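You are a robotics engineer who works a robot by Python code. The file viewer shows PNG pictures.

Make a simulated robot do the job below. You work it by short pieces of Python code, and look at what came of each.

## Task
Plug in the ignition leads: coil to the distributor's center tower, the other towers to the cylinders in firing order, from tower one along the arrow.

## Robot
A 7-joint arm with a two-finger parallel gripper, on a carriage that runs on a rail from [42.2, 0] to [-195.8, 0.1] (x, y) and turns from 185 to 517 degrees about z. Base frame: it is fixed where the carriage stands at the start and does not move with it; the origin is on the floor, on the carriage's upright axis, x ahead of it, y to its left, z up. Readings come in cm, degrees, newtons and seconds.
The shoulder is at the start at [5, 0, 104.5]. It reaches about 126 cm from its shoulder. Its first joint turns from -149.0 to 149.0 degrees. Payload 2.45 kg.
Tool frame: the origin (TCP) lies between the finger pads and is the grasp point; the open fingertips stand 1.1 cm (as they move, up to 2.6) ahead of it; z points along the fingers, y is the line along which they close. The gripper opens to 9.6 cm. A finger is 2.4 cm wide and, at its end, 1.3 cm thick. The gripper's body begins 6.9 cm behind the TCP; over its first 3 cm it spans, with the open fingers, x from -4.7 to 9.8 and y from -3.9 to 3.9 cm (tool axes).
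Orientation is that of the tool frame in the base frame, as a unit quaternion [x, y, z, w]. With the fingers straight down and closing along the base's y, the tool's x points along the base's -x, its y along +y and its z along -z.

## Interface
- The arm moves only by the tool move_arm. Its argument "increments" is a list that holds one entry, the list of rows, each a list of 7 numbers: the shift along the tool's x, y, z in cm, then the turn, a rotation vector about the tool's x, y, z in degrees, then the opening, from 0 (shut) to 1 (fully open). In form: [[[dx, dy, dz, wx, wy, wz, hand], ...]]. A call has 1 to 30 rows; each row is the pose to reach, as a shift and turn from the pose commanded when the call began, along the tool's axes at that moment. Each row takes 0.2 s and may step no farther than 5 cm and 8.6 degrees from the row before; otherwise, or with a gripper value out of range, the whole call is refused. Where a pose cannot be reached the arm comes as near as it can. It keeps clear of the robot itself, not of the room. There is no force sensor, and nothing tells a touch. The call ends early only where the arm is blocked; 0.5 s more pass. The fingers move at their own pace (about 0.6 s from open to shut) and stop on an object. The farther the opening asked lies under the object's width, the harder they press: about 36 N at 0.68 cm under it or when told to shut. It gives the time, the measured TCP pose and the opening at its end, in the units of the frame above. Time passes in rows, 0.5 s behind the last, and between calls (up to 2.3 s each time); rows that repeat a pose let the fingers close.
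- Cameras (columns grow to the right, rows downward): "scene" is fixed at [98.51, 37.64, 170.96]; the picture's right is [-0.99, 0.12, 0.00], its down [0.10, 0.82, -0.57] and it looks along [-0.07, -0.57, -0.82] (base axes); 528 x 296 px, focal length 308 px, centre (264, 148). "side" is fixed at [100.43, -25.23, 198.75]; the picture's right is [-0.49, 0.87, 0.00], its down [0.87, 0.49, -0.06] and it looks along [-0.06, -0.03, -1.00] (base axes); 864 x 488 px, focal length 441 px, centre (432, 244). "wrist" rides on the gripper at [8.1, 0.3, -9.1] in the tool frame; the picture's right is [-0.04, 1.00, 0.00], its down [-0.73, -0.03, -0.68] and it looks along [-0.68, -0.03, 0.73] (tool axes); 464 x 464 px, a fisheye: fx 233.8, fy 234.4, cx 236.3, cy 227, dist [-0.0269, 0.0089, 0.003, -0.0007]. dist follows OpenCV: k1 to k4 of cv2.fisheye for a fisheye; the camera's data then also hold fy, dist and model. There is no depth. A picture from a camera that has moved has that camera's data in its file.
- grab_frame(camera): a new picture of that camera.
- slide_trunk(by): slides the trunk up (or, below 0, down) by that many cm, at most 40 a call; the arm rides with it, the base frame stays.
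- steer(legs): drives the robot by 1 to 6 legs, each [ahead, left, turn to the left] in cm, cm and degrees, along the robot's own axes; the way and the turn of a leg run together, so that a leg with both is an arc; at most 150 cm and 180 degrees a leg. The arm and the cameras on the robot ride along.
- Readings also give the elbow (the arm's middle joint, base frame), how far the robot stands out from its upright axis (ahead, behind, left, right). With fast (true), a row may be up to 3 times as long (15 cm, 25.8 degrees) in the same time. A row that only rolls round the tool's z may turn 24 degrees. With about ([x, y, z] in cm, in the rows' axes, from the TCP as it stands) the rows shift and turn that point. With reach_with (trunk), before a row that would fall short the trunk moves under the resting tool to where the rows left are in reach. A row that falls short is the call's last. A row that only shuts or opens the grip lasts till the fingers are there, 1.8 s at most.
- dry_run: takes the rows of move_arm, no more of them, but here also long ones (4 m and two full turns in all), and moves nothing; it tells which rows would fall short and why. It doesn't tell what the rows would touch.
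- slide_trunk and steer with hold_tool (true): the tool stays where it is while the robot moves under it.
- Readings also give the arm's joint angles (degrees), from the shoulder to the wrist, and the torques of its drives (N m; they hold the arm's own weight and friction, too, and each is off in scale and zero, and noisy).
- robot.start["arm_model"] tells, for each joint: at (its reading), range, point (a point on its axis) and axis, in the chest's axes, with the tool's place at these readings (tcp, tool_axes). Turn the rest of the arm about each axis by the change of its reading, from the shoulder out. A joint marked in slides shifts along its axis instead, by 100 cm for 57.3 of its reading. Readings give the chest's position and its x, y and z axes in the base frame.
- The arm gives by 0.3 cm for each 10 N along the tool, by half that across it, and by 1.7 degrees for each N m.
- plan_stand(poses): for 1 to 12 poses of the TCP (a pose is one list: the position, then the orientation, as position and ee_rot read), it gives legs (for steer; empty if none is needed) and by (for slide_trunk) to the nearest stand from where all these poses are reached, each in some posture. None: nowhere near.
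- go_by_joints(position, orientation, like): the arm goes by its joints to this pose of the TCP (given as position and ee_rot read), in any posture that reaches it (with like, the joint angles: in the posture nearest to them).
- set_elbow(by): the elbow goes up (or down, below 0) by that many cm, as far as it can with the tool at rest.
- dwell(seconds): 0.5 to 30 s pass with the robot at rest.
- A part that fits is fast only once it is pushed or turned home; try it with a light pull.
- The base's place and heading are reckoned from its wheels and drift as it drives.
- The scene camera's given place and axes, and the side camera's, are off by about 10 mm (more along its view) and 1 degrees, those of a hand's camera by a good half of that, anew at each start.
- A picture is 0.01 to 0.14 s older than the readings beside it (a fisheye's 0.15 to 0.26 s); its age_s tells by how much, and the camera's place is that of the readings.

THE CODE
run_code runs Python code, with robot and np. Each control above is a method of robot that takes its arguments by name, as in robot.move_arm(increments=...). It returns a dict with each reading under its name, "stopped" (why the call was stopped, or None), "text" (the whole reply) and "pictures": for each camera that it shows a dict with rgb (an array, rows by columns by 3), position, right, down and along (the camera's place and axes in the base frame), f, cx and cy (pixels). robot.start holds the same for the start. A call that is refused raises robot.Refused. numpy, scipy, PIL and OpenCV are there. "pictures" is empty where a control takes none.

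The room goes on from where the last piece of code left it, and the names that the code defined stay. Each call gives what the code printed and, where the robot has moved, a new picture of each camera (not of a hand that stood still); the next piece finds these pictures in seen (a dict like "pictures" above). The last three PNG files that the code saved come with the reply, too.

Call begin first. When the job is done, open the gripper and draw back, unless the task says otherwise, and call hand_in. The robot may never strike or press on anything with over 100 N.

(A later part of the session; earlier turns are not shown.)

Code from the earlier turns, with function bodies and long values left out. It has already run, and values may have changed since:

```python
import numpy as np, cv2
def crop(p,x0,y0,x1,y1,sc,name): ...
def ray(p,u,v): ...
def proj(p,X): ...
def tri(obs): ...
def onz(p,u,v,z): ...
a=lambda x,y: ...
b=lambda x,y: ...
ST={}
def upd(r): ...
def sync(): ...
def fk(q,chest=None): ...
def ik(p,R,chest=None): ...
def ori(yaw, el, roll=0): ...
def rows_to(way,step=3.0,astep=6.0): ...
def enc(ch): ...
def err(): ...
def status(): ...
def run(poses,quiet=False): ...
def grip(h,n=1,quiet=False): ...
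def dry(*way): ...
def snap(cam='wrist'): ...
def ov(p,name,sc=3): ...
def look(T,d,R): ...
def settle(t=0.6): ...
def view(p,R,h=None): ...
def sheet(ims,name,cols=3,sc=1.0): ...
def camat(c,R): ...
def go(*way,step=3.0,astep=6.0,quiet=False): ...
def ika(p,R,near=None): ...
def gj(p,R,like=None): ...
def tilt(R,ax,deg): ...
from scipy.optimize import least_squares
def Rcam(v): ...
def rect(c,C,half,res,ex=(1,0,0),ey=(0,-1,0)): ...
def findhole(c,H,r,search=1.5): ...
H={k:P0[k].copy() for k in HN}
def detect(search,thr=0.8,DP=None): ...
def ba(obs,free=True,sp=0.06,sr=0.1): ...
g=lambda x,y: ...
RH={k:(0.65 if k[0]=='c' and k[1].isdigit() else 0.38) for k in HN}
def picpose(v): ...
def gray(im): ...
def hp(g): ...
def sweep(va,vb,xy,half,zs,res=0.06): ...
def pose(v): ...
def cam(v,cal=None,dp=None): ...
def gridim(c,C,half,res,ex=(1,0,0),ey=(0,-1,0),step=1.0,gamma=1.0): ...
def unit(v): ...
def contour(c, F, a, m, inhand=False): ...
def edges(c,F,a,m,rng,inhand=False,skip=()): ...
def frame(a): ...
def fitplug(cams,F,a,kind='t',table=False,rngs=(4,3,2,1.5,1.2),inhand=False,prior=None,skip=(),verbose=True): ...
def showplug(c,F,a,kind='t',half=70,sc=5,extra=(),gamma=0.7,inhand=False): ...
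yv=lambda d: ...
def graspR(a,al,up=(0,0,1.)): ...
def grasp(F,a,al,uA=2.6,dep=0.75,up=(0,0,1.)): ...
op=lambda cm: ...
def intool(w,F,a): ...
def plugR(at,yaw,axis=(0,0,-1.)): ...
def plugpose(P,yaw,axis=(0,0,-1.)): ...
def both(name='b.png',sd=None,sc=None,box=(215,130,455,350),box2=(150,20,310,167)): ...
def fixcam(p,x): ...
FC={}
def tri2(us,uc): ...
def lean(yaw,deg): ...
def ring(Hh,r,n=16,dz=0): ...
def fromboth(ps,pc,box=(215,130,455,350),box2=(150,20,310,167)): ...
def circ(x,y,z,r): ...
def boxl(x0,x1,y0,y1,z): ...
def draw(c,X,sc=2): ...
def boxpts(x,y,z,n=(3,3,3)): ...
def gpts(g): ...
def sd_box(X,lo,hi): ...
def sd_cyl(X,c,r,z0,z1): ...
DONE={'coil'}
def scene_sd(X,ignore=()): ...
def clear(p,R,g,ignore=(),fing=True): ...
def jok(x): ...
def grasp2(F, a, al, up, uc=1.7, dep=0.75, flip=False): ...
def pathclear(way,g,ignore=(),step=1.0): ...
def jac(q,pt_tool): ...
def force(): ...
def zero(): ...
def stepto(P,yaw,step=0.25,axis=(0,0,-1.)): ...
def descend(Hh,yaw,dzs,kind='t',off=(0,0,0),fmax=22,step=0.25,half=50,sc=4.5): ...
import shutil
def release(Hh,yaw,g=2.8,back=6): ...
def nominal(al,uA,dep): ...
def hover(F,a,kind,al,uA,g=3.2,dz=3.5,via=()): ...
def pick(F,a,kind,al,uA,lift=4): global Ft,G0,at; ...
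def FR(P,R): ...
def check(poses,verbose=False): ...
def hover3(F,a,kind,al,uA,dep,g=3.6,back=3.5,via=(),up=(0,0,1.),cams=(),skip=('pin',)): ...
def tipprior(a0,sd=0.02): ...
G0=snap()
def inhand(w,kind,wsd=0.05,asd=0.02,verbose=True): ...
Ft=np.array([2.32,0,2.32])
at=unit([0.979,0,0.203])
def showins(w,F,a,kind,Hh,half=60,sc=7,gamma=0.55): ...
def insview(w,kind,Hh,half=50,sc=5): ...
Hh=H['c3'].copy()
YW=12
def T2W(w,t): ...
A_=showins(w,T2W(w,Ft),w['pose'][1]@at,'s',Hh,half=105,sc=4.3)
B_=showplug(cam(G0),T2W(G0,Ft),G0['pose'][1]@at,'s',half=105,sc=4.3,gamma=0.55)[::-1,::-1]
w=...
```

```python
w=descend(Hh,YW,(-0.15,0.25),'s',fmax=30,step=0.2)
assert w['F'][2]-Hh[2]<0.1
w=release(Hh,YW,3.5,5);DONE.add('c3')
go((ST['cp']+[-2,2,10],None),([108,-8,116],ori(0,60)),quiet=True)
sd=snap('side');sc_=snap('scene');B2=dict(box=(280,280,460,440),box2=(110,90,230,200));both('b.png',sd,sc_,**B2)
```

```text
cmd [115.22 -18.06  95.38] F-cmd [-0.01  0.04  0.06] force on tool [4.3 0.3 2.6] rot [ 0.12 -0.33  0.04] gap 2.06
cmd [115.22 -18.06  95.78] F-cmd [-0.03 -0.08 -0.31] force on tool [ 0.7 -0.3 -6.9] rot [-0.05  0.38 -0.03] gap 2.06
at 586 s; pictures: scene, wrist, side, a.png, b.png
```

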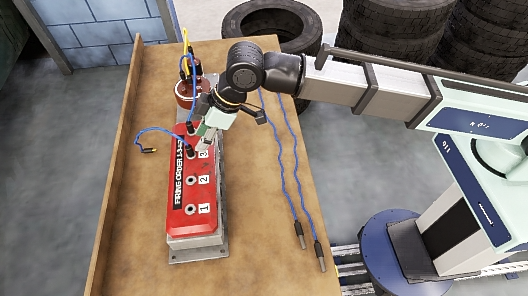

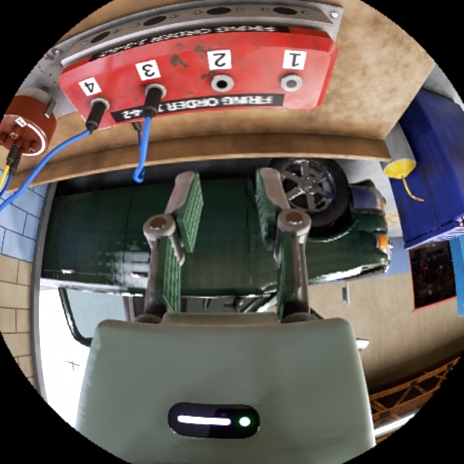

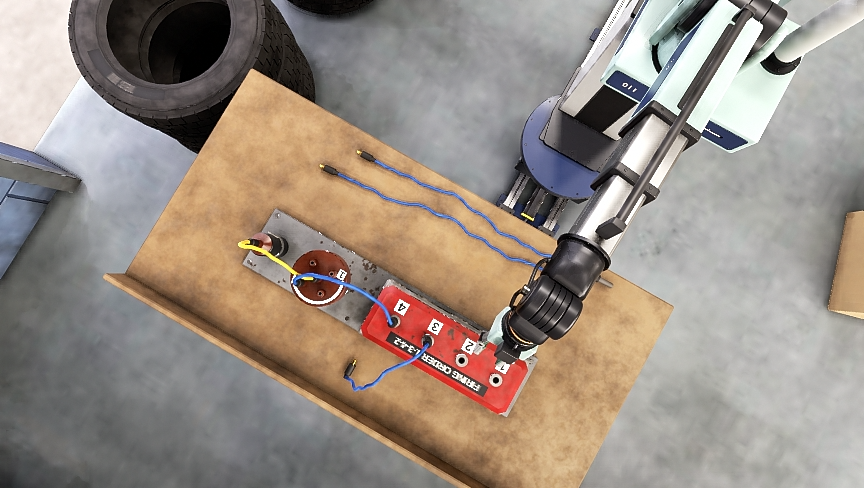

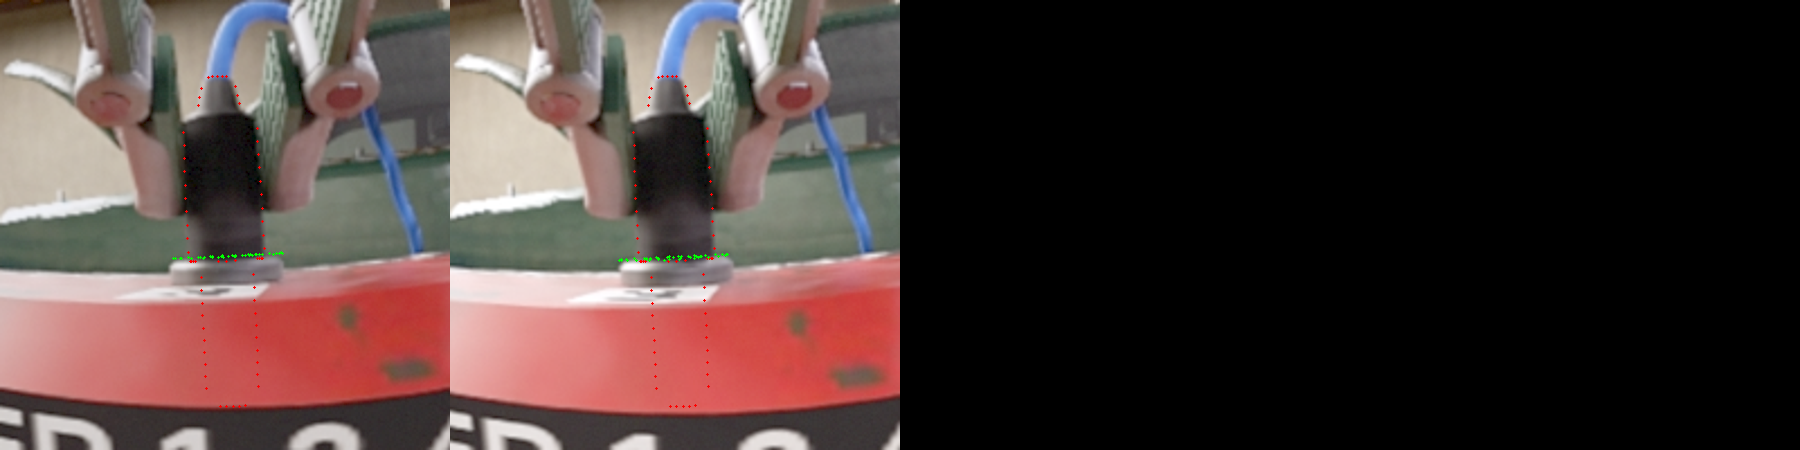

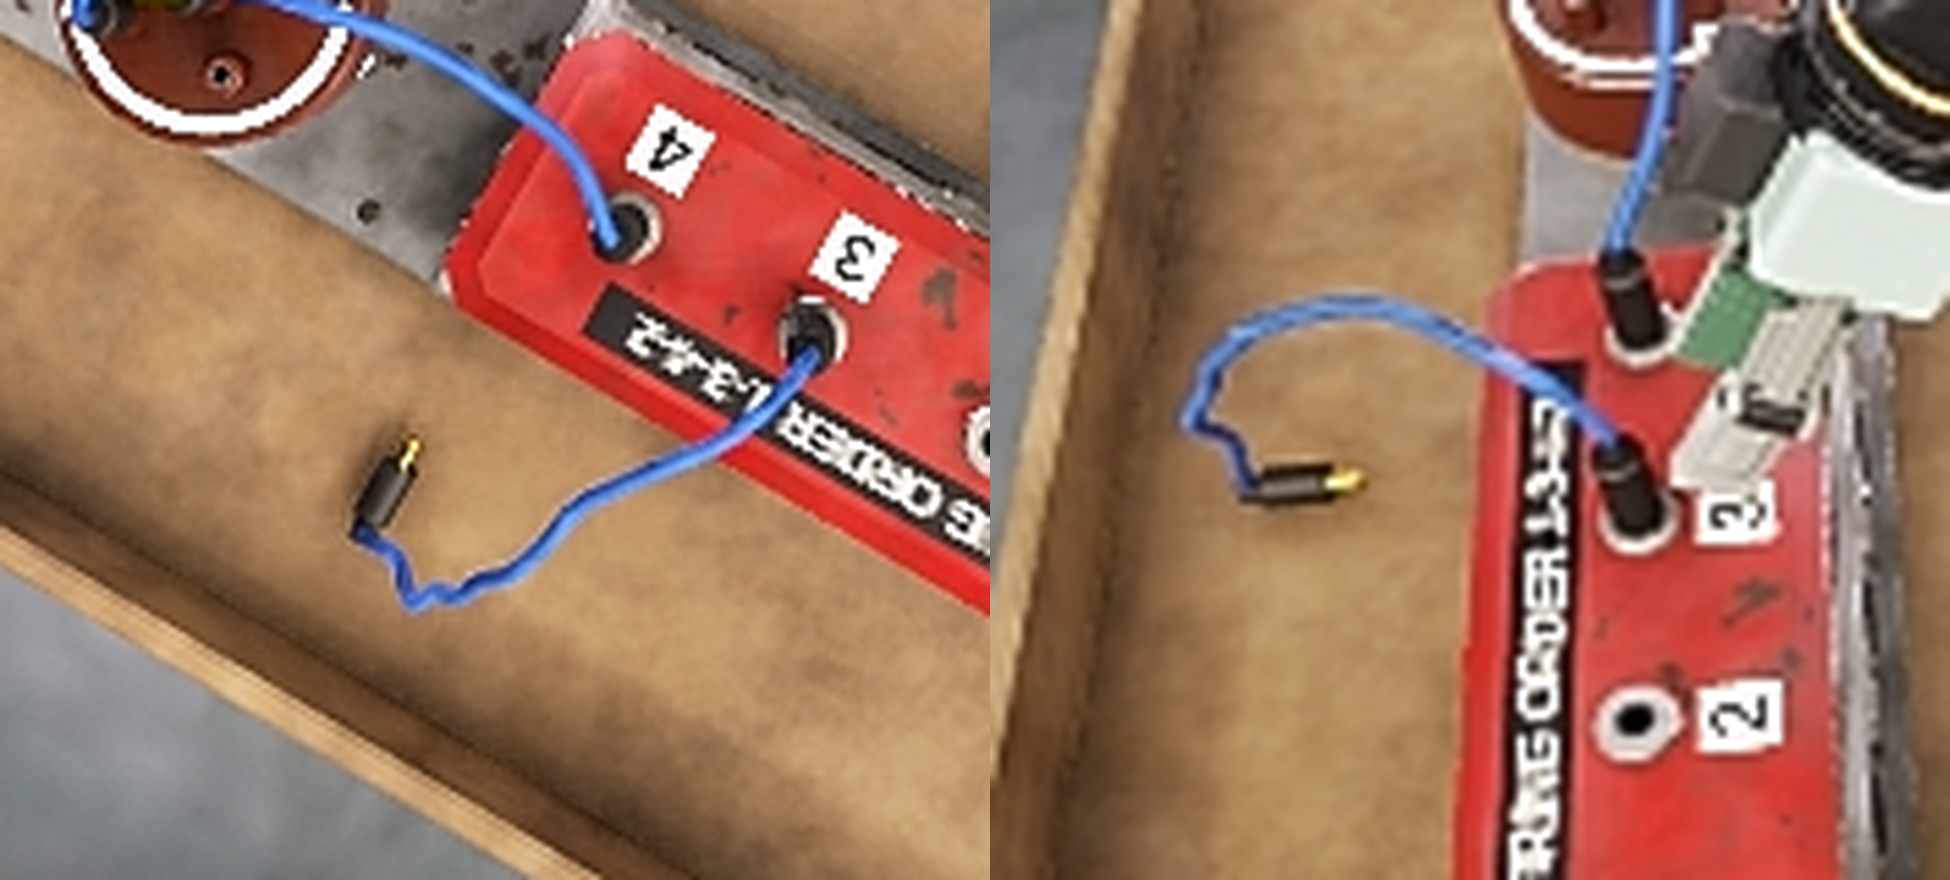

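```python
Rr,e=fromboth((360,535),(1245,490),**B2);Tt,e2=fromboth((415,438),(1365,481),**B2);print(Rr,e,Tt,e2)
for a1_,b1_ in[((415,603),(1190,418)),((585,505),(1340,305)),((720,450),(1480,350))]:print(fromboth(a1_,b1_,**B2))
go(([97,-8,116],ori(0,70)),quiet=True)
r=robot.steer(legs=[[11,0,0]]);upd(r);print(r['text'])
sync();gj([108,-6,115],ori(0,75),ST['q'])
def register(views,ks):
    ds=[]
    for v in views:
        c=cam(v)
        for k in ks:
            d=H[k]-c['position'];u=proj(c,H[k])
            if np.linalg.norm(d)>30 or -d[2]/np.linalg.norm(d)<0.6 or not(8<u[0]<456 and 8<u[1]<310):continue
            X,sc,im=findhole(c,H[k],RH[k],0.9)
            if sc>0.75: ds.append((k,c,proj(c,X)));print(k,X-H[k],round(sc,2))
    o=least_squares(lambda x:np.concatenate([proj(c,H[k]+x)-u for k,c,u in ds]),np.zeros(3),loss='soft_l1');print('shift',o.x,o.fun.std());return o.x
U=[]
for cpos,yaw,el in [((108,-5,113),0,90),((114,2,113),-50,95),((112,-8,114),30,90)]:
    p,R=camat(cpos,ori(yaw,el));assert p[2]>102.5
    go((p,R,1.0 if yaw!=30 else op(6)),quiet=True);settle();U.append(snap())
sh=register(U,['c1','c2'])
```

```text
[135.54 -30.85  83.25] [0.21, 0.21] [130.44 -30.91  82.84] [0.12, 0.12]
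(array([133.76, -26.89,  93.56]), [0.2, 0.2])
(array([124.18, -22.93, 103.87]), [0.17, 0.17])
(array([119.25, -19.59, 104.47]), [0.28, 0.28])
time_s: 588.6
position: [107.83, -7.98, 116.01]
ee_rot: [0.0, 0.985, 0.001, 0.173]
finger_gap: 3.45
joint angles: [8.0, 107.0, 4.1, 4.1, 2.8, -87.3, -7.6]
joint torques: [0.13, 16.3, 14.46, 7.16, -0.03, 0.19, 0.17]
elbow: [90.8, -6.47, 133.48]
trunk travel left (down, up): [-69.2, 1.8]
robot x, y, heading: [38.58, -0.11, 0.3]
stands out: [71.4, 255.2, 28.1, 21.8]
chest position: [38.38, 0.06, 118.75]
chest axes: [[1.0, 0.0016, 0.0003], [-0.0016, 1.0, 0.0], [-0.0003, 0.0, 1.0]]
p [107.97  -6.03 114.94] err [-0.03 -0.03 -0.06] [0.   0.05 0.  ] gap 3.45 q [  5.9 106.2   4.5   4.5   1.6 -91.2  -5.6] chest [ 38.33   0.07 118.82]
c1 [ 0.05 -0.02  0.  ] 0.94
c2 [ 0.02 -0.07  0.  ] 0.96
c1 [-0.03 -0.02  0.  ] 0.95
c2 [-0.  0.  0.] 0.96
c1 [0.05 0.   0.  ] 0.94
c2 [0.07 0.   0.  ] 0.95
shift [ 0.02 -0.02  0.04] 0.32909024375487256
at 598 s; pictures: scene, wrist, side
```

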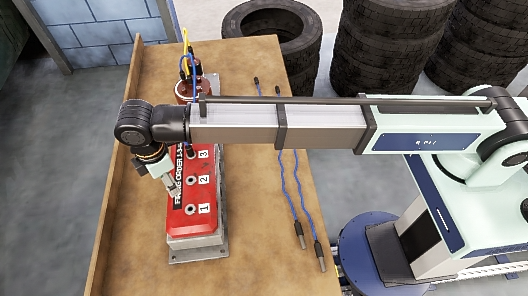

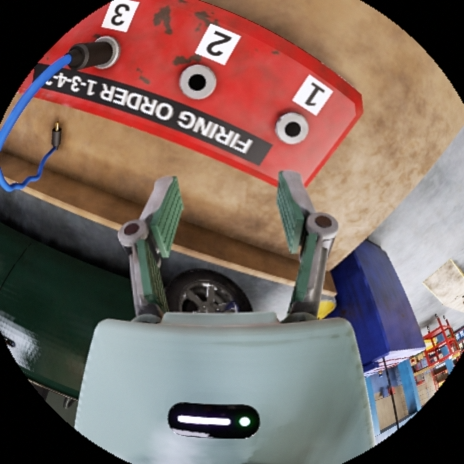

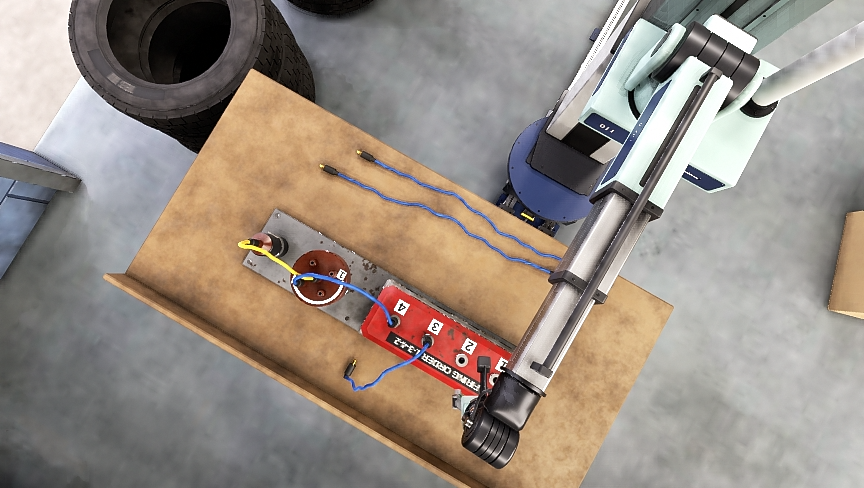

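```python
U=[]
for cpos,yaw,el,via in [((131,-15,113),-90,100,[([124,-8,112],ori(-40,90))]),((122,-36,116),0,100,[([128,-26,112],ori(-45,95))])]:
    p,R=camat(cpos,ori(yaw,el));way=via+[(p,R,op(8))];print(p,pathclear(way,8))
    go(*way,quiet=True,step=2);settle();U.append(snap())
cs=[cam(u) for u in U]
F,a_=fitplug(cs,(131.9,-30.9,82.9),yv(180.5),'t',skip=('pin','rear','taper'),rngs=(4,3,2,1.5,1.2))
sheet([showplug(c_,F,a_,'t',half=110,sc=4) for c_ in cs],'a.png',2)
```

```text
[130.67 -21.37 102.82] ((7.32, 'cover', 0), 35, 36)
[128.37 -36.33 105.82] ((7.92, 'cover', 0), 0, 25)
F [131.74 -30.93  83.01] a [-0.998, 0.007, 0.06] yaw 179.6 pitch 3.5 {'boot': (19, 0.015), 'front': (10, 0.023), 'pinbase': (3, 0.015), 'tip': (3, -0.044)}
at 608 s; pictures: scene, wrist, side, a.png
```

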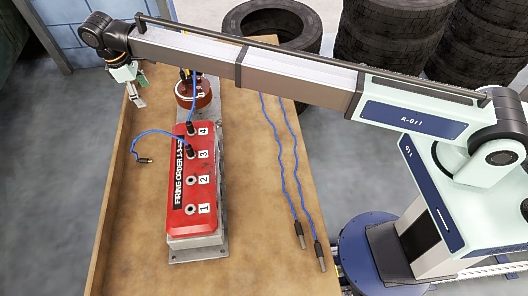

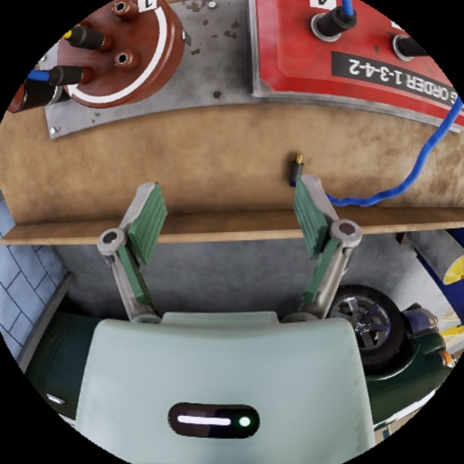

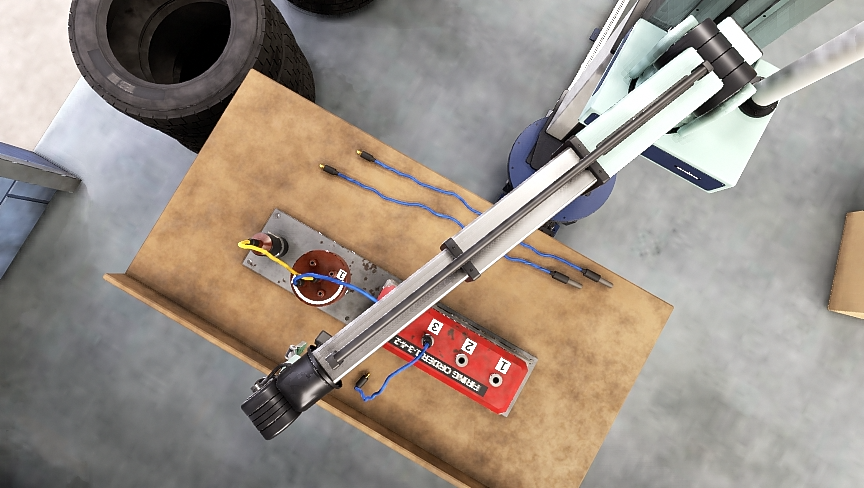

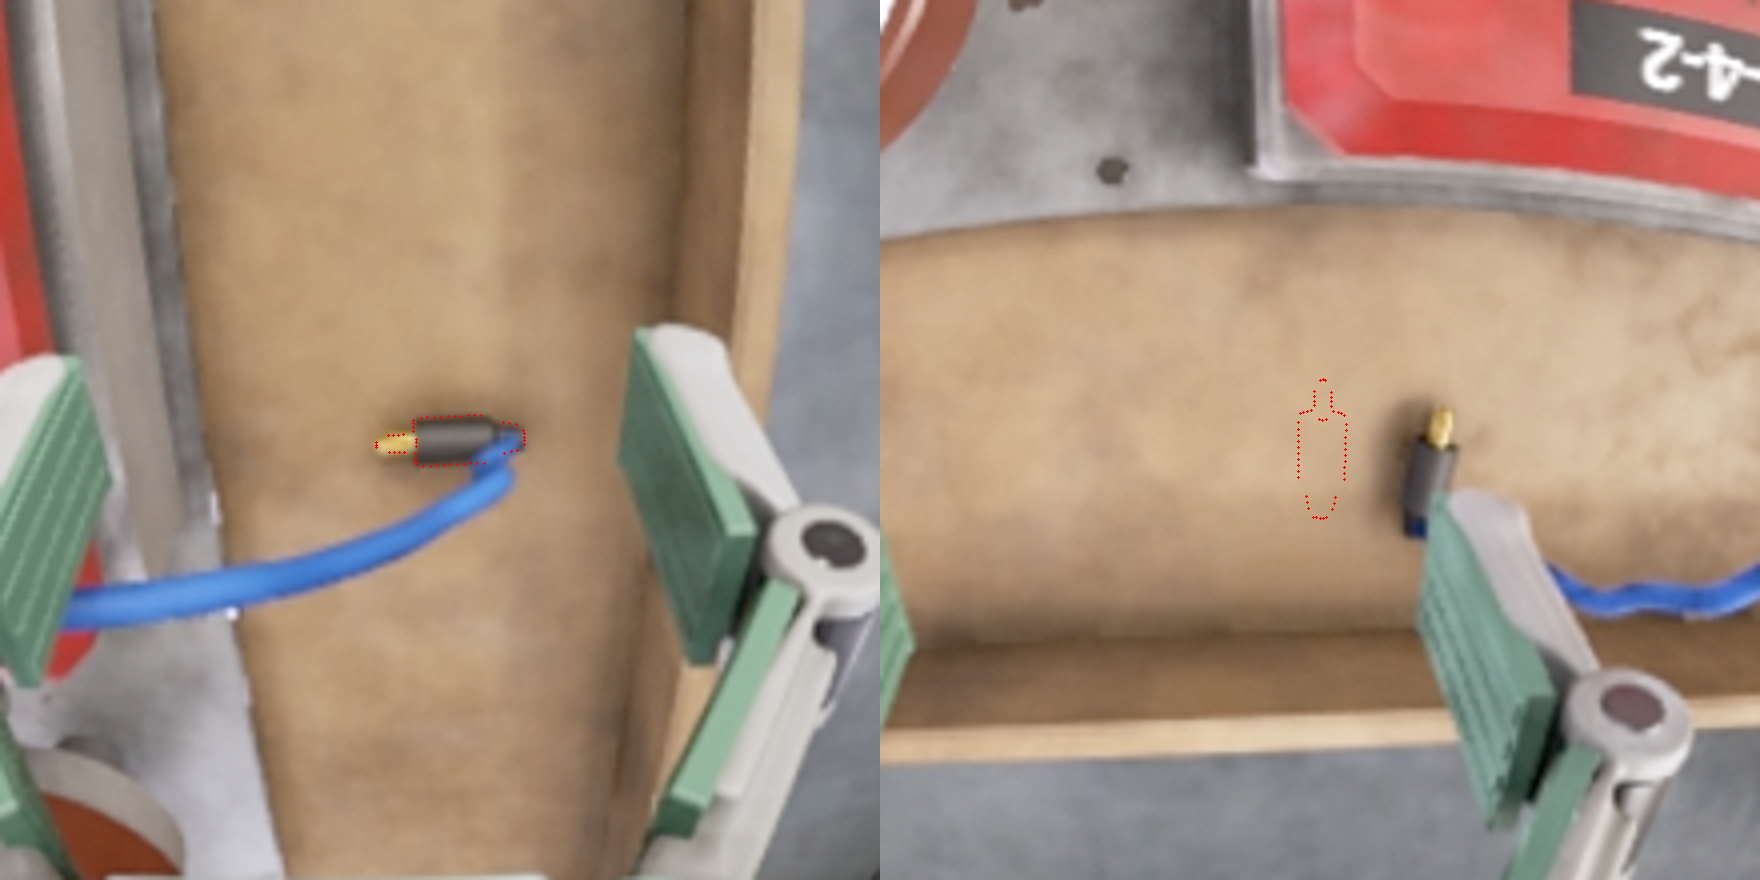

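```python
go(([131,-33,100],ori(-5,98),op(5.5)),([132.5,-31.5,94],ori(-7,100)),step=1,quiet=True);settle(2);w=snap();c=cam(w)
F0=onz(cs[1],1437/4+int(proj(cs[1],F-a_)[0]-110)-220,447/4+int(proj(cs[1],F-a_)[1]-110),82.9);print(F0)
F,a_=fitplug([c],F0,yv(172),'t',table=True,skip=('pin','rear','taper'),rngs=(6,4,3,2,1.5,1.2))
crop(w,180,60,464,300,4,'b.png')
sheet([showplug(c,F,a_,'t',half=70,sc=5)],'a.png',2);sd=snap('side');sc_=snap('scene');both('c.png',sd,sc_,**B2)
```

```text
[132.97 -26.43  82.9 ]
F [132.86 -26.36  82.89] a [-0.976, 0.22, 0.0] yaw 167.3 pitch 0.0 {'boot': (12, 0.01), 'front': (8, 0.015), 'pinbase': (3, 0.02), 'tip': (3, -0.079)}
at 613 s; pictures: scene, wrist, side, b.png, a.png, c.png
```

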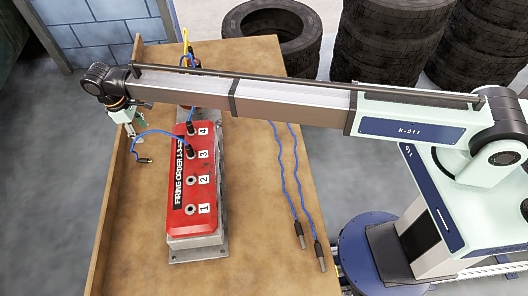

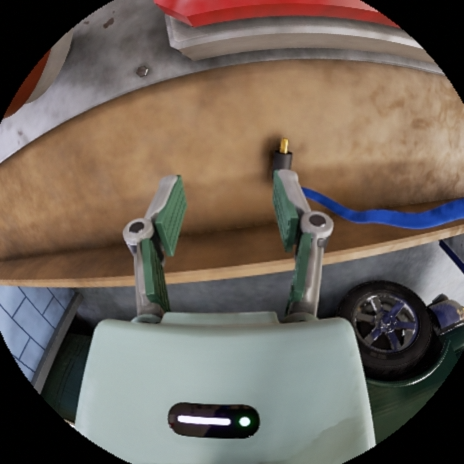

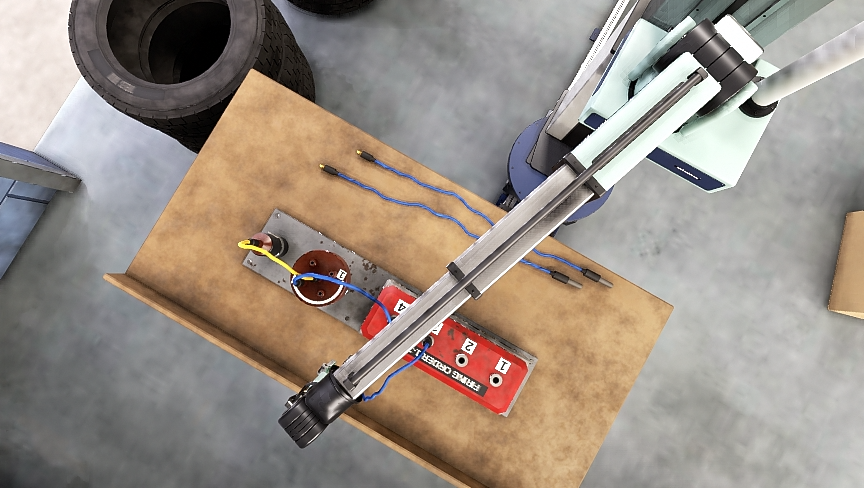

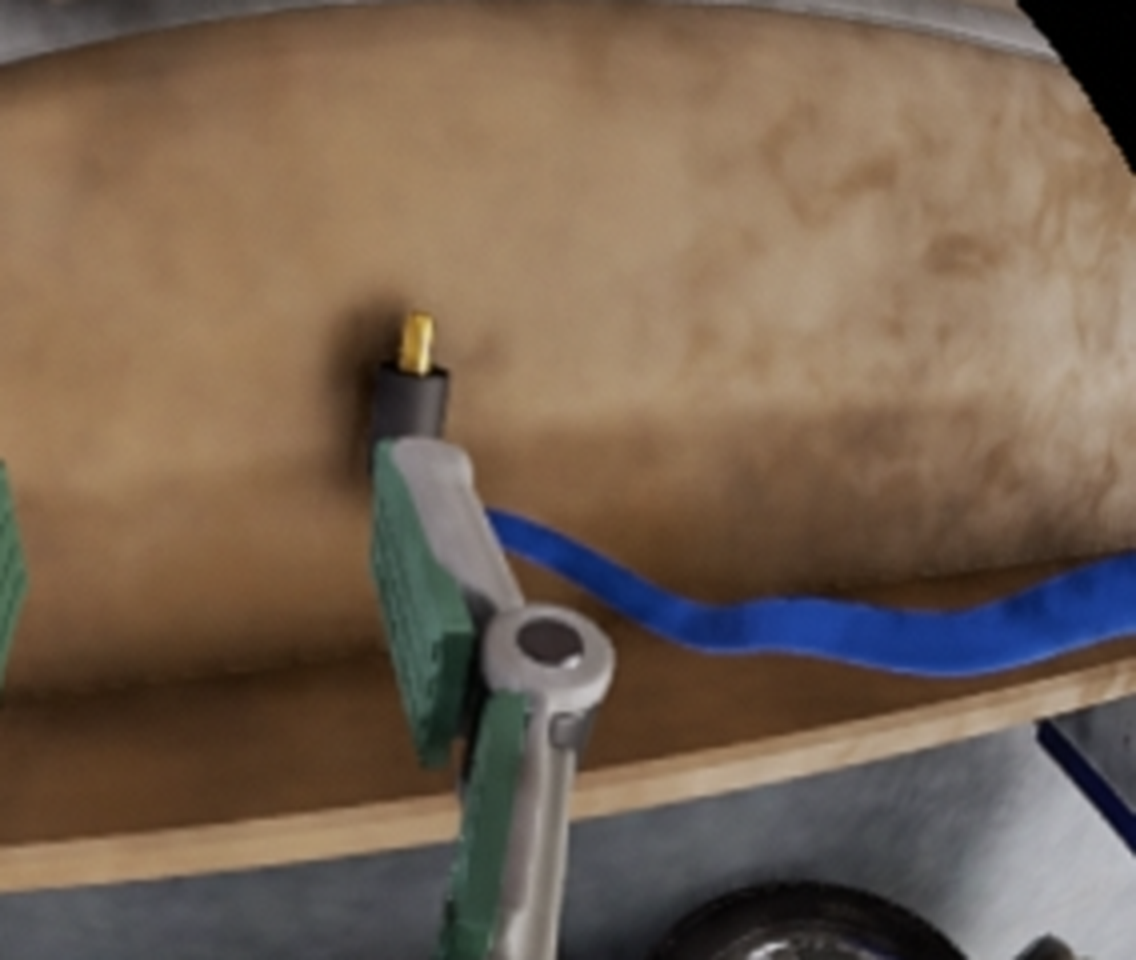

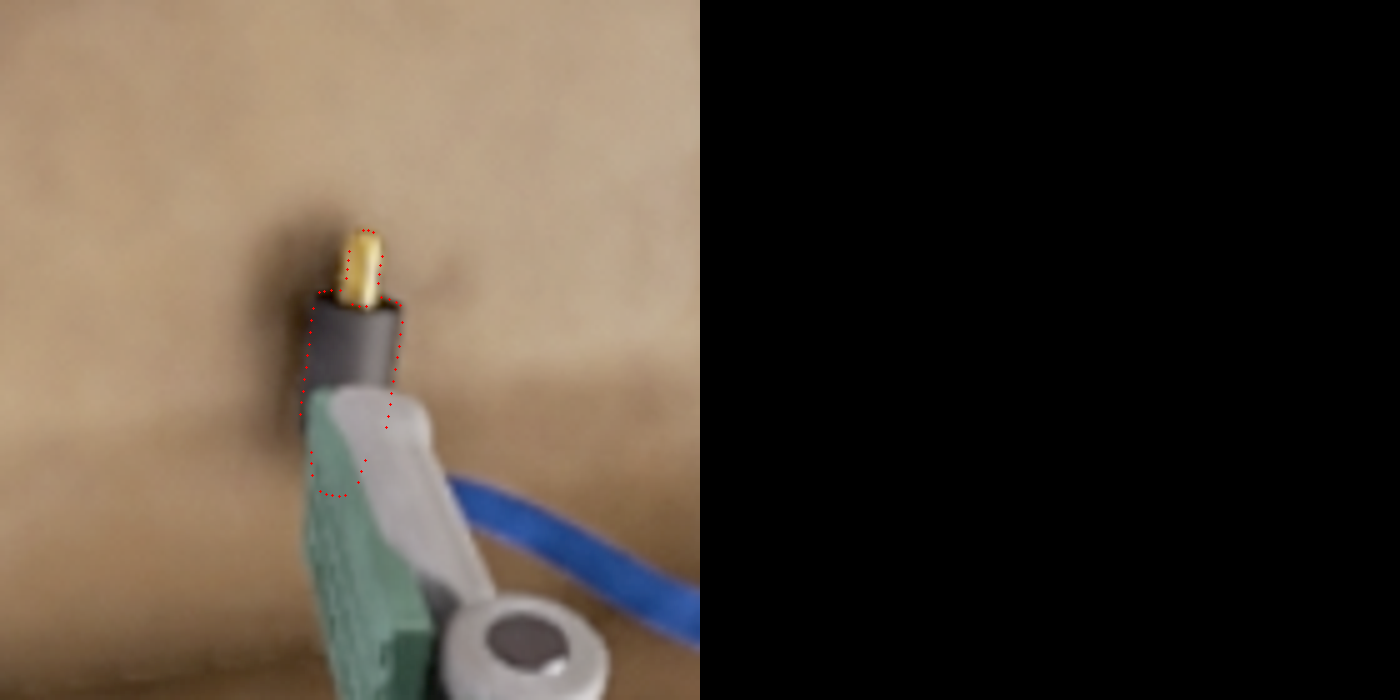

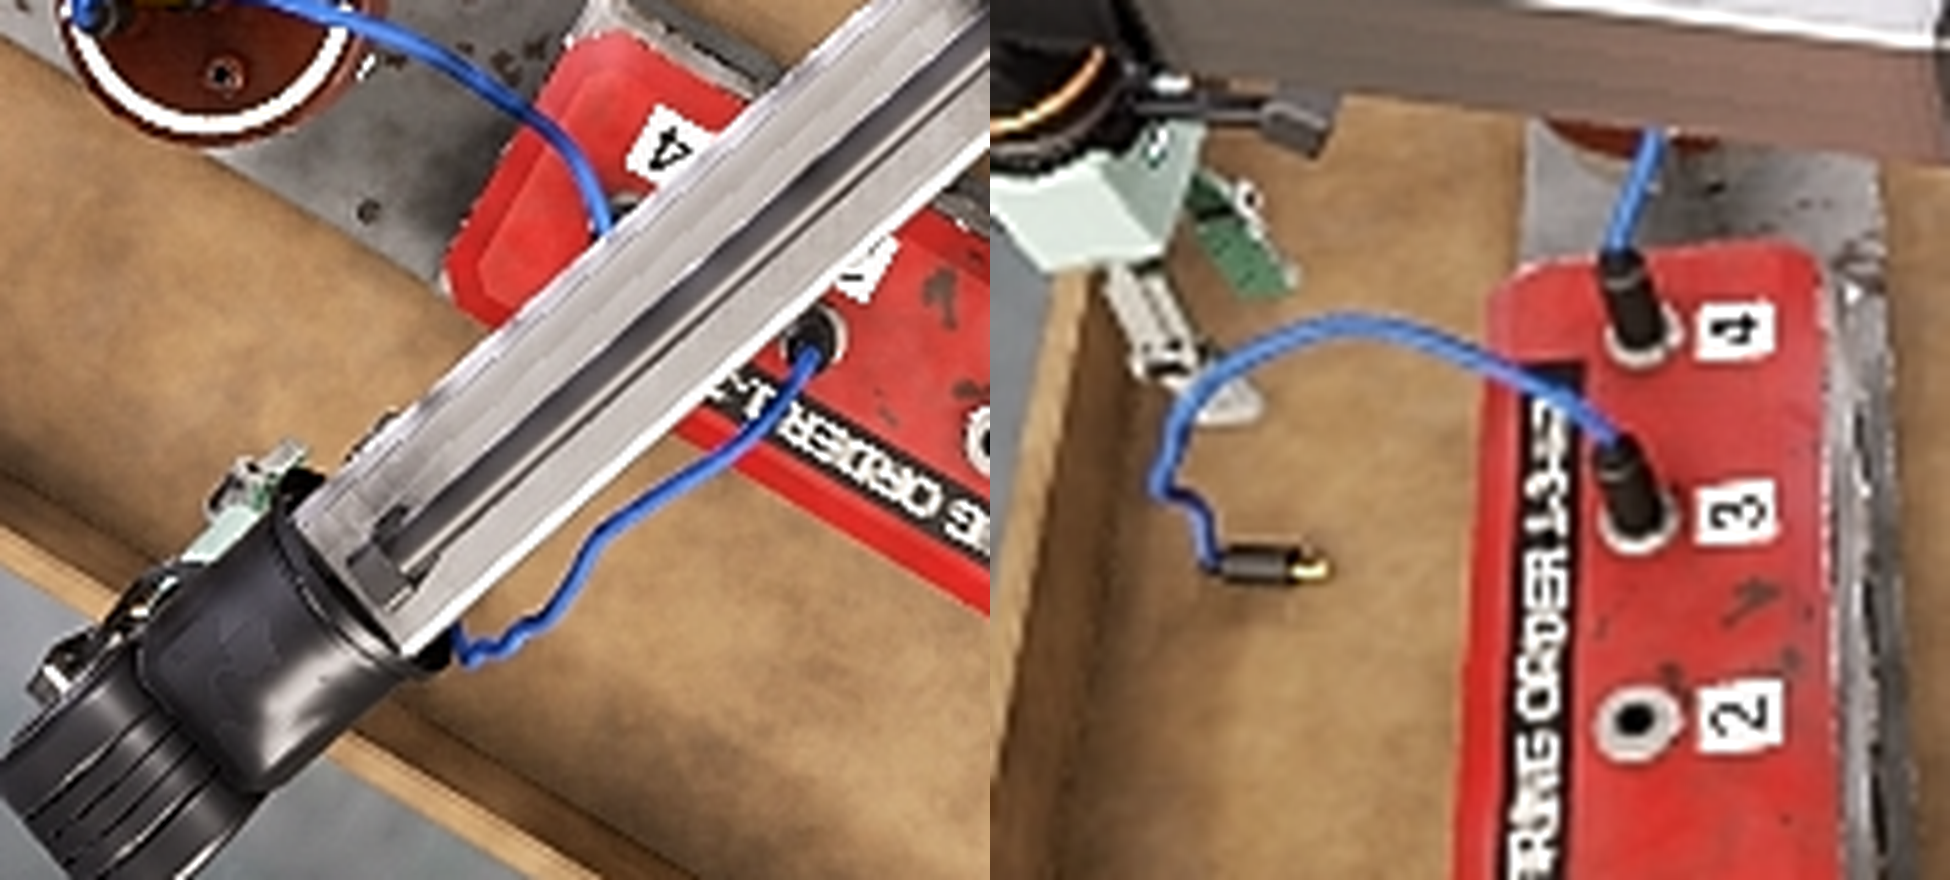

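```python
def bluemask(im):
    im=im.astype(float);return (im[...,2]>im[...,0]+45)&(im[...,2]>im[...,1]+20)
def carve(views,lo,hi,res=0.3,mask=bluemask):
    g=np.stack(np.meshgrid(*[np.arange(l,h,res) for l,h in zip(lo,hi)],indexing='ij'),-1).reshape(-1,3)
    for c_ in views:
        m=mask(c_['rgb']);u=np.floor(proj(c_,g)).astype(int);okk=(u[:,0]>=0)&(u[:,1]>=0)&(u[:,0]<m.shape[1])&(u[:,1]<m.shape[0])
        g,u=g[okk],u[okk];g=g[m[u[:,1],u[:,0]]]
    return g
g=carve([c,fixcam(sc_,FC['scene'])],(126,-32,82),(139,-15,104),0.2)
for z in np.arange(83,102,1.5):
    q=g[abs(g[:,2]-z)<0.4]
    if len(q):print(z,np.median(q,0),q.std(0))
print(fromboth((465,662),(1160,487),**B2))
for al in(78,84,90):
    gp,gR=grasp(F,a_,al,2.6,0.75);gp=gp-1.2*gR[:,1];print(al,gp,clear(gp,gR,5.2,('table',)),ika(gp,gR))
```

```text
86.0 [135.6 -25.3  86.2] [0.  0.1 0. ]
87.5 [135.4 -25.2  87.6] [0.13 0.25 0.2 ]
89.0 [135.  -25.2  88.8] [0.12 0.31 0.22]
92.0 [134.8 -24.2  92.2] [0. 0. 0.]
93.5 [134.4 -23.6  93.6] [0.19 0.34 0.22]
95.0 [133.8 -23.   95. ] [0.31 0.94 0.22]
96.5 [132.8 -23.8  96.6] [0.71 2.1  0.22]
98.0 [132.2 -23.   97.8] [0.41 1.69 0.22]
99.5 [131.  -23.2  99.4] [0.31 0.64 0.22]
101.0 [130.  -23.4 100.6] [0.2  0.19 0.08]
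(array([134.83, -23.84,  93.19]), [0.08, 0.08])
78 [134.52 -27.96  84.93] (0.09, 'board', 2) [ 16.89  82.75  31.34  -0.87 -94.73  -4.19]
84 [134.24 -27.9   84.85] (0.42, 'board', 2) [ 17.    82.73  29.89  -0.45 -88.71  -4.28]
90 [133.97 -27.84  84.74] (1.22, 'board', 2) [ 17.11  82.54  28.44   0.   -82.54  -4.43]
at 613 s; pictures: none, as the robot has not moved
```

```python
gp,gR=grasp(F,a_,89,1.25,0.72);lat=gR[:,1];print(lat)
G=6.0
way=[(gp-3.5*lat+[0,0,8],gR,op(G)),(gp-3.5*lat+[0,0,1.75],gR),(gp-1.6*lat+[0,0,1.75],gR)]
print(pathclear(way,G),clear(gp-1.6*lat,gR,G,('table',)),clear(gp,gR,1.8,('table',)))
go(*way,step=0.7,astep=2);settle(2);w=snap();c=cam(w)
sheet([gridim(c,F,(5,5),0.015,gamma=0.8),showplug(c,F,a_,'t',half=100,sc=4)],'a.png',2)
```

```text
[ 0.22  0.98 -0.  ]
((1.66, 'cover', 4), 9, 12) (0.72, 'cover', 4) (0.95, 'c3P', 5)
p [132.7  -27.79  86.62] err [0.09 0.15 0.08] [0.25 0.12 0.06] gap 6.0 q [ 17.5  83.6  13.9  13.9   0.1 -84.8  -4.7] chest [ 38.34   0.07 118.82]
at 620 s; pictures: scene, wrist, side, a.png
```

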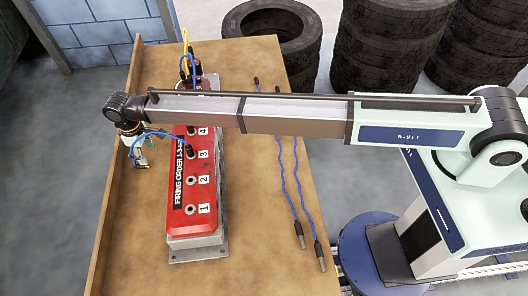

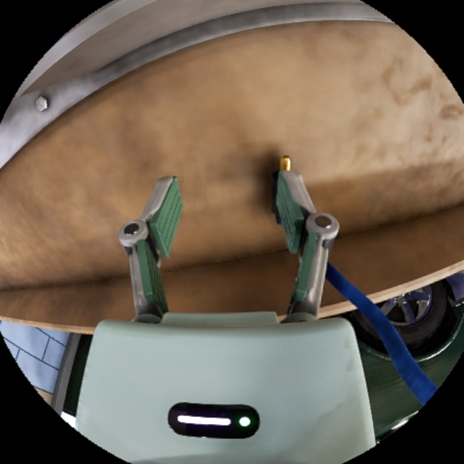

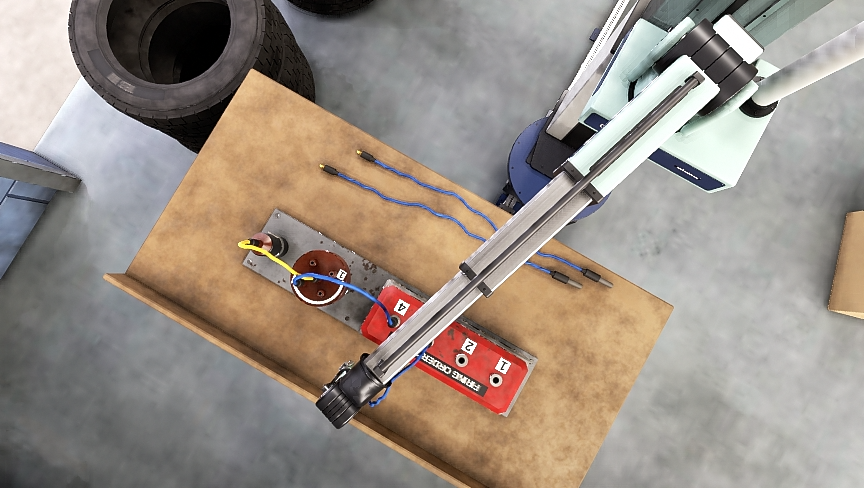

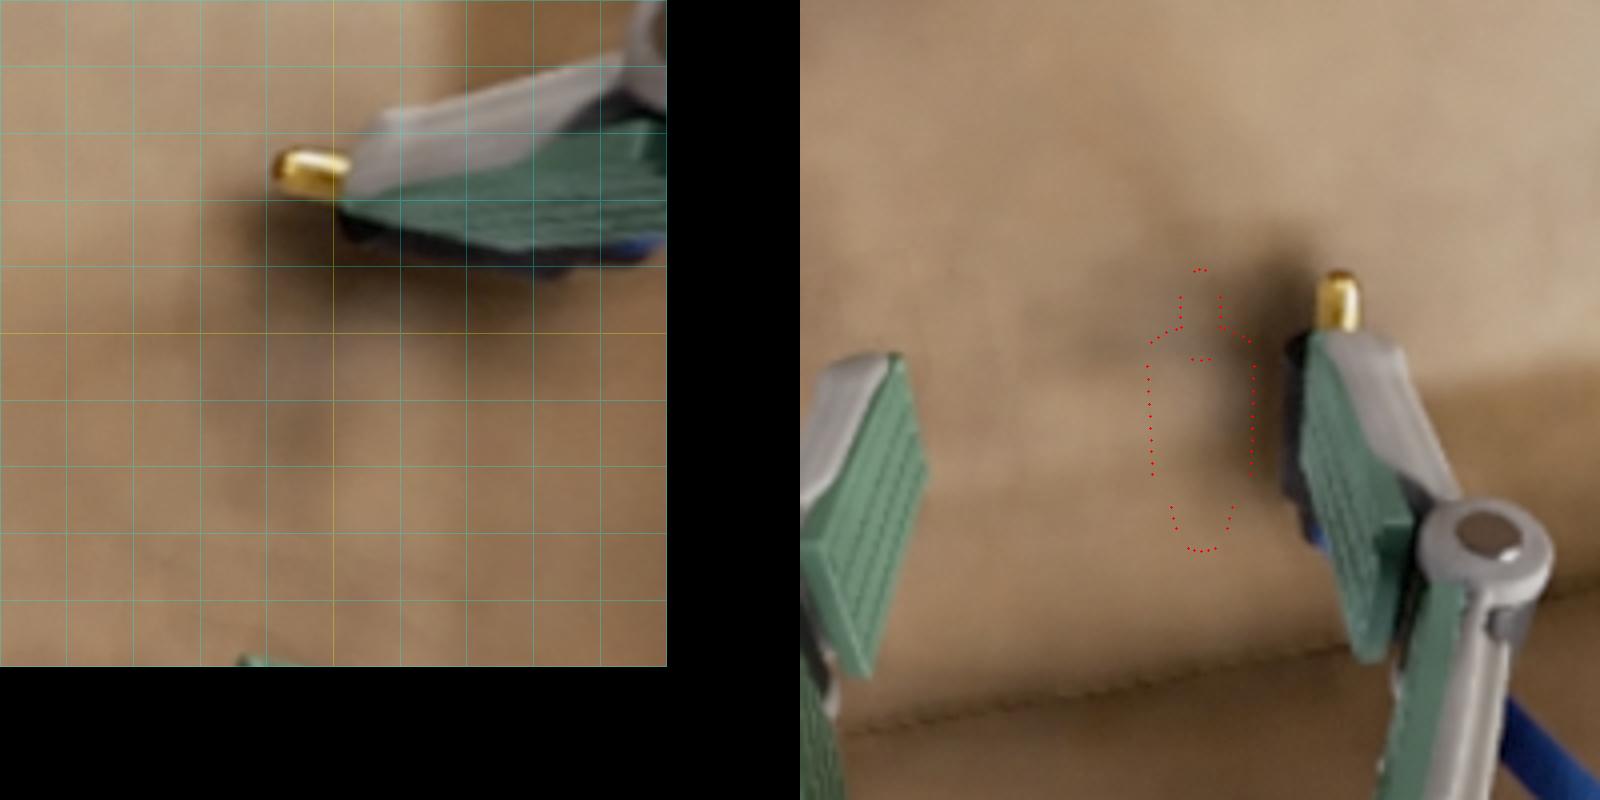

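```python
go((ST['cp']-2.5*lat,None),(ST['cp']-3.5*lat+[0,0,9],None),([131,-34,104],ori(-10,98),op(9.6)),step=0.8,quiet=True);settle(3)
w=snap();c=cam(w);sd=snap('side');sc_=snap('scene');both('c.png',sd,sc_,**B2)
g=carve([fixcam(sd,FC['side']),fixcam(sc_,FC['scene'])],(118,-30,82),(139,-10,108),0.2)
g2=carve([c,fixcam(sc_,FC['scene'])],(118,-30,82),(139,-10,108),0.2)
for z in np.arange(84,105,1.5):
    q=g[abs(g[:,2]-z)<0.4];q2=g2[abs(g2[:,2]-z)<0.4]
    print(z,(np.median(q,0),q.std(0)) if len(q) else '',(np.median(q2,0),q2.std(0)) if len(q2) else '')
```

```text
84.0 (array([137. , -24.6,  84. ]), array([0.09, 0.21, 0.23])) (array([137. , -24.6,  84.1]), array([0.11, 0.18, 0.24]))
85.5 (array([136.4, -23.6,  85.6]), array([0.15, 0.31, 0.22])) (array([136.4, -23.6,  85.5]), array([0.16, 0.3 , 0.22]))
87.0 (array([136. , -23.2,  87. ]), array([0.12, 0.51, 0.22])) (array([136. , -23.2,  87. ]), array([0.15, 0.39, 0.22]))
88.5 (array([135.6, -23. ,  88.6]), array([0.24, 0.68, 0.23])) (array([135.6, -23.1,  88.6]), array([0.15, 0.42, 0.22]))
90.0 (array([135.2, -22.2,  90. ]), array([0.35, 0.96, 0.23])) (array([135.2, -22.8,  89.8]), array([0.14, 0.41, 0.22]))
91.5 (array([134.6, -21.8,  91.6]), array([0.41, 0.74, 0.22])) (array([135. , -22.6,  91.6]), array([0.2 , 0.22, 0.21]))
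93.0 (array([134.6, -21.6,  92.8]), array([0.45, 0.46, 0.22])) (array([135. , -21.8,  93. ]), array([0.22, 0.36, 0.22]))
94.5 (array([134.4, -22.2,  94.6]), array([0.3 , 0.79, 0.23])) (array([134.2, -21.8,  94.6]), array([0.67, 2.41, 0.22]))
96.0 (array([133.4, -23. ,  96. ]), array([0.38, 1.11, 0.22])) (array([133. , -21.8,  96. ]), array([0.65, 3.04, 0.22]))
97.5 (array([132.8, -22.4,  97.4]), array([0.31, 0.86, 0.22])) (array([132.8, -22. ,  97.4]), array([0.42, 1.77, 0.22]))
99.0 (array([132.2, -21.4,  99. ]), array([0.31, 0.31, 0.22])) (array([132. , -21.8,  98.8]), array([0.24, 0.55, 0.22]))
100.5 (array([130.8, -21.2, 100.4]), array([0.36, 0.21, 0.22])) (array([130.6, -21.4, 100.4]), array([0.29, 0.32, 0.23]))
102.0 (array([129.6, -20.8, 102. ]), array([0.4 , 0.21, 0.23])) (array([129.4, -21. , 101.9]), array([0.35, 0.29, 0.22]))
103.5 (array([126.6, -21. , 103.6]), array([2.57, 0.66, 0.22])) (array([126.5, -21. , 103.6]), array([0.81, 0.22, 0.22]))
at 629 s; pictures: scene, wrist, side, c.png
```

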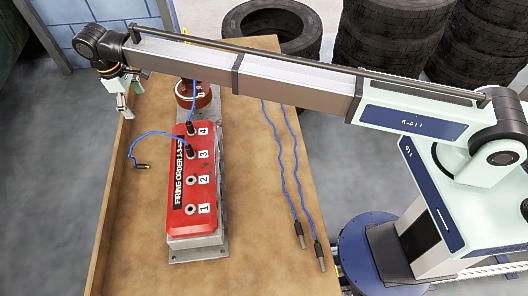

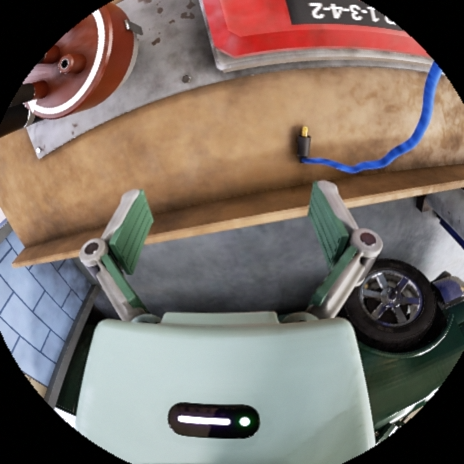

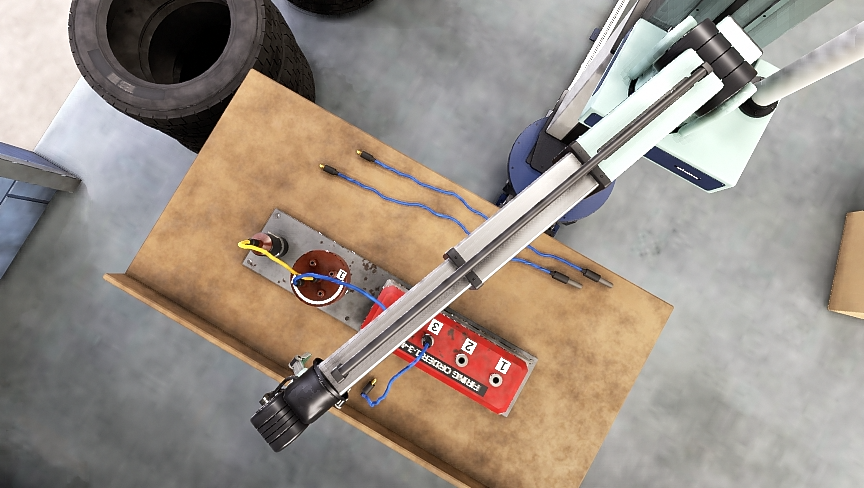

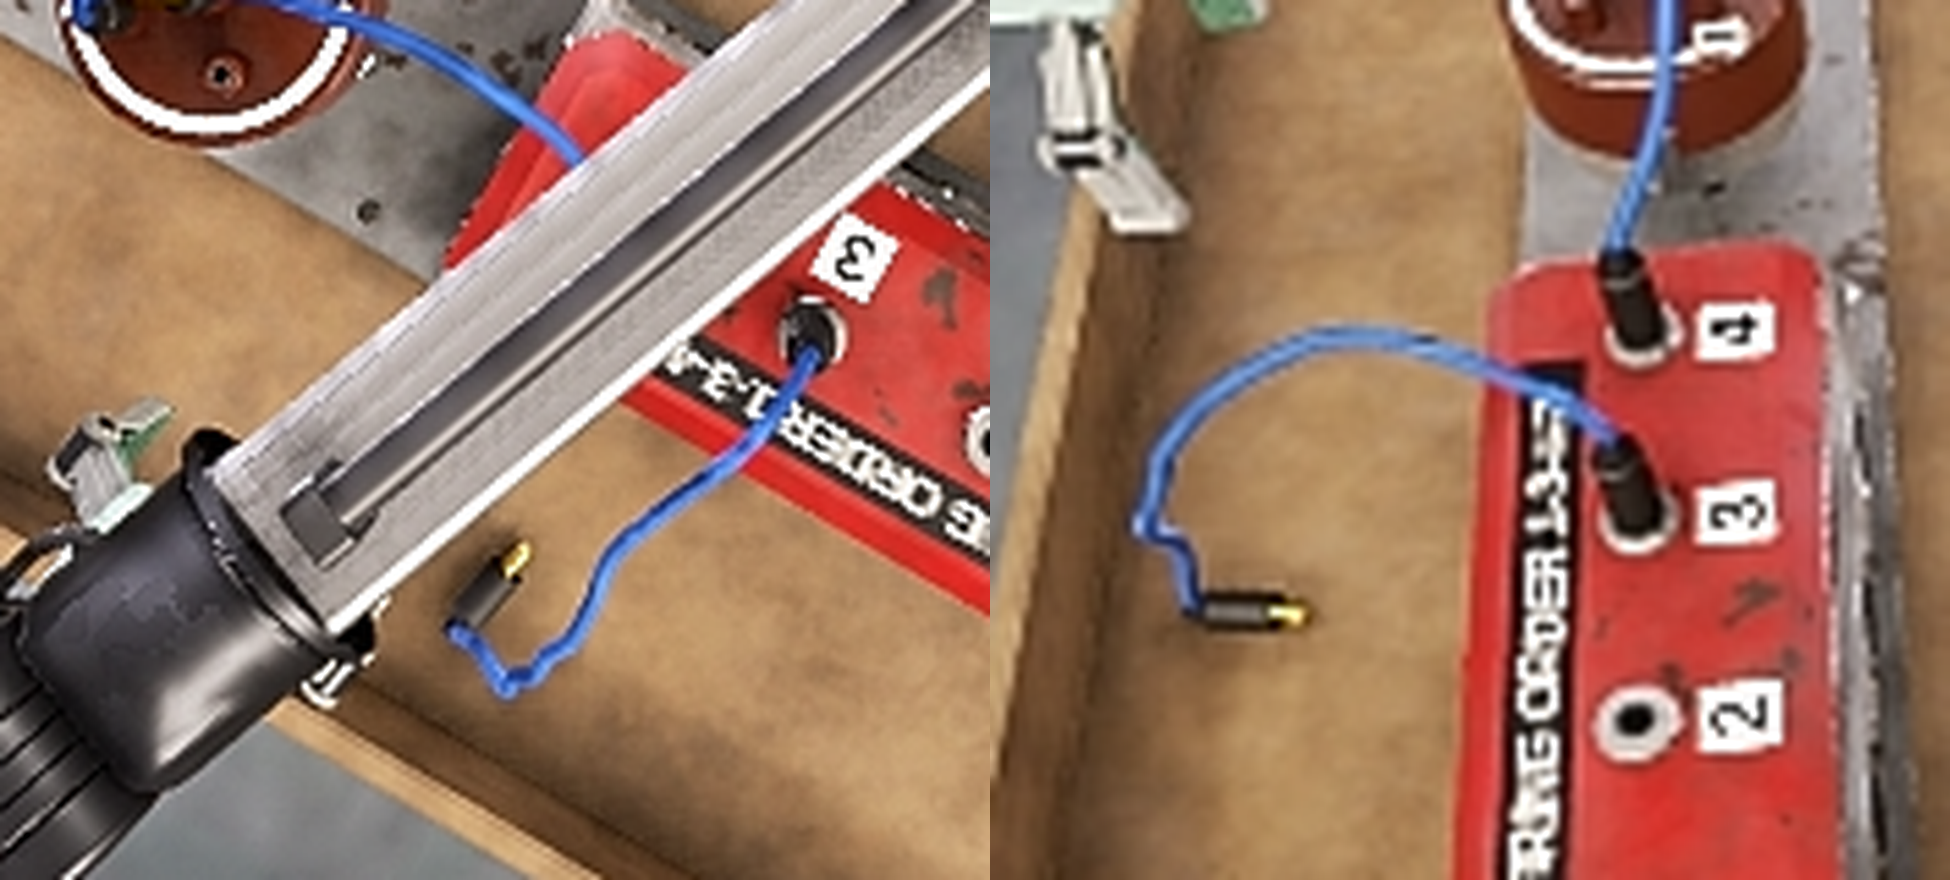

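```python
Rg=ori(-8,100);pg=np.array([134.3,-22.0,97.1])
way=[([132,-30,109],Rg,op(4.5)),(pg+[1,0,11],Rg),(pg,Rg)];print(pathclear(way,4.5))
go(*way,step=1.2,quiet=True);settle();w1=snap()
grip(op(1.5),2,quiet=True);grip(op(0.35),3);
go((pg+[-1.5,-1,7.5],None),step=0.8,quiet=True);settle(2);w2=snap()
sheet([w1,w2],'a.png',2,1.8);both('c.png',**B2)
```

```text
((4.21, 'board', 0), 27, 28)
p [134.41 -21.94  97.09] err [ 0.11  0.06 -0.01] [ 0.21 -0.12 -0.08] gap 0.64 q [ 13.5  89.8  14.7  14.7  -0.9 -99.6  -5.5] chest [ 38.33   0.07 118.82]
at 646 s; pictures: scene, wrist, side, a.png, c.png
```

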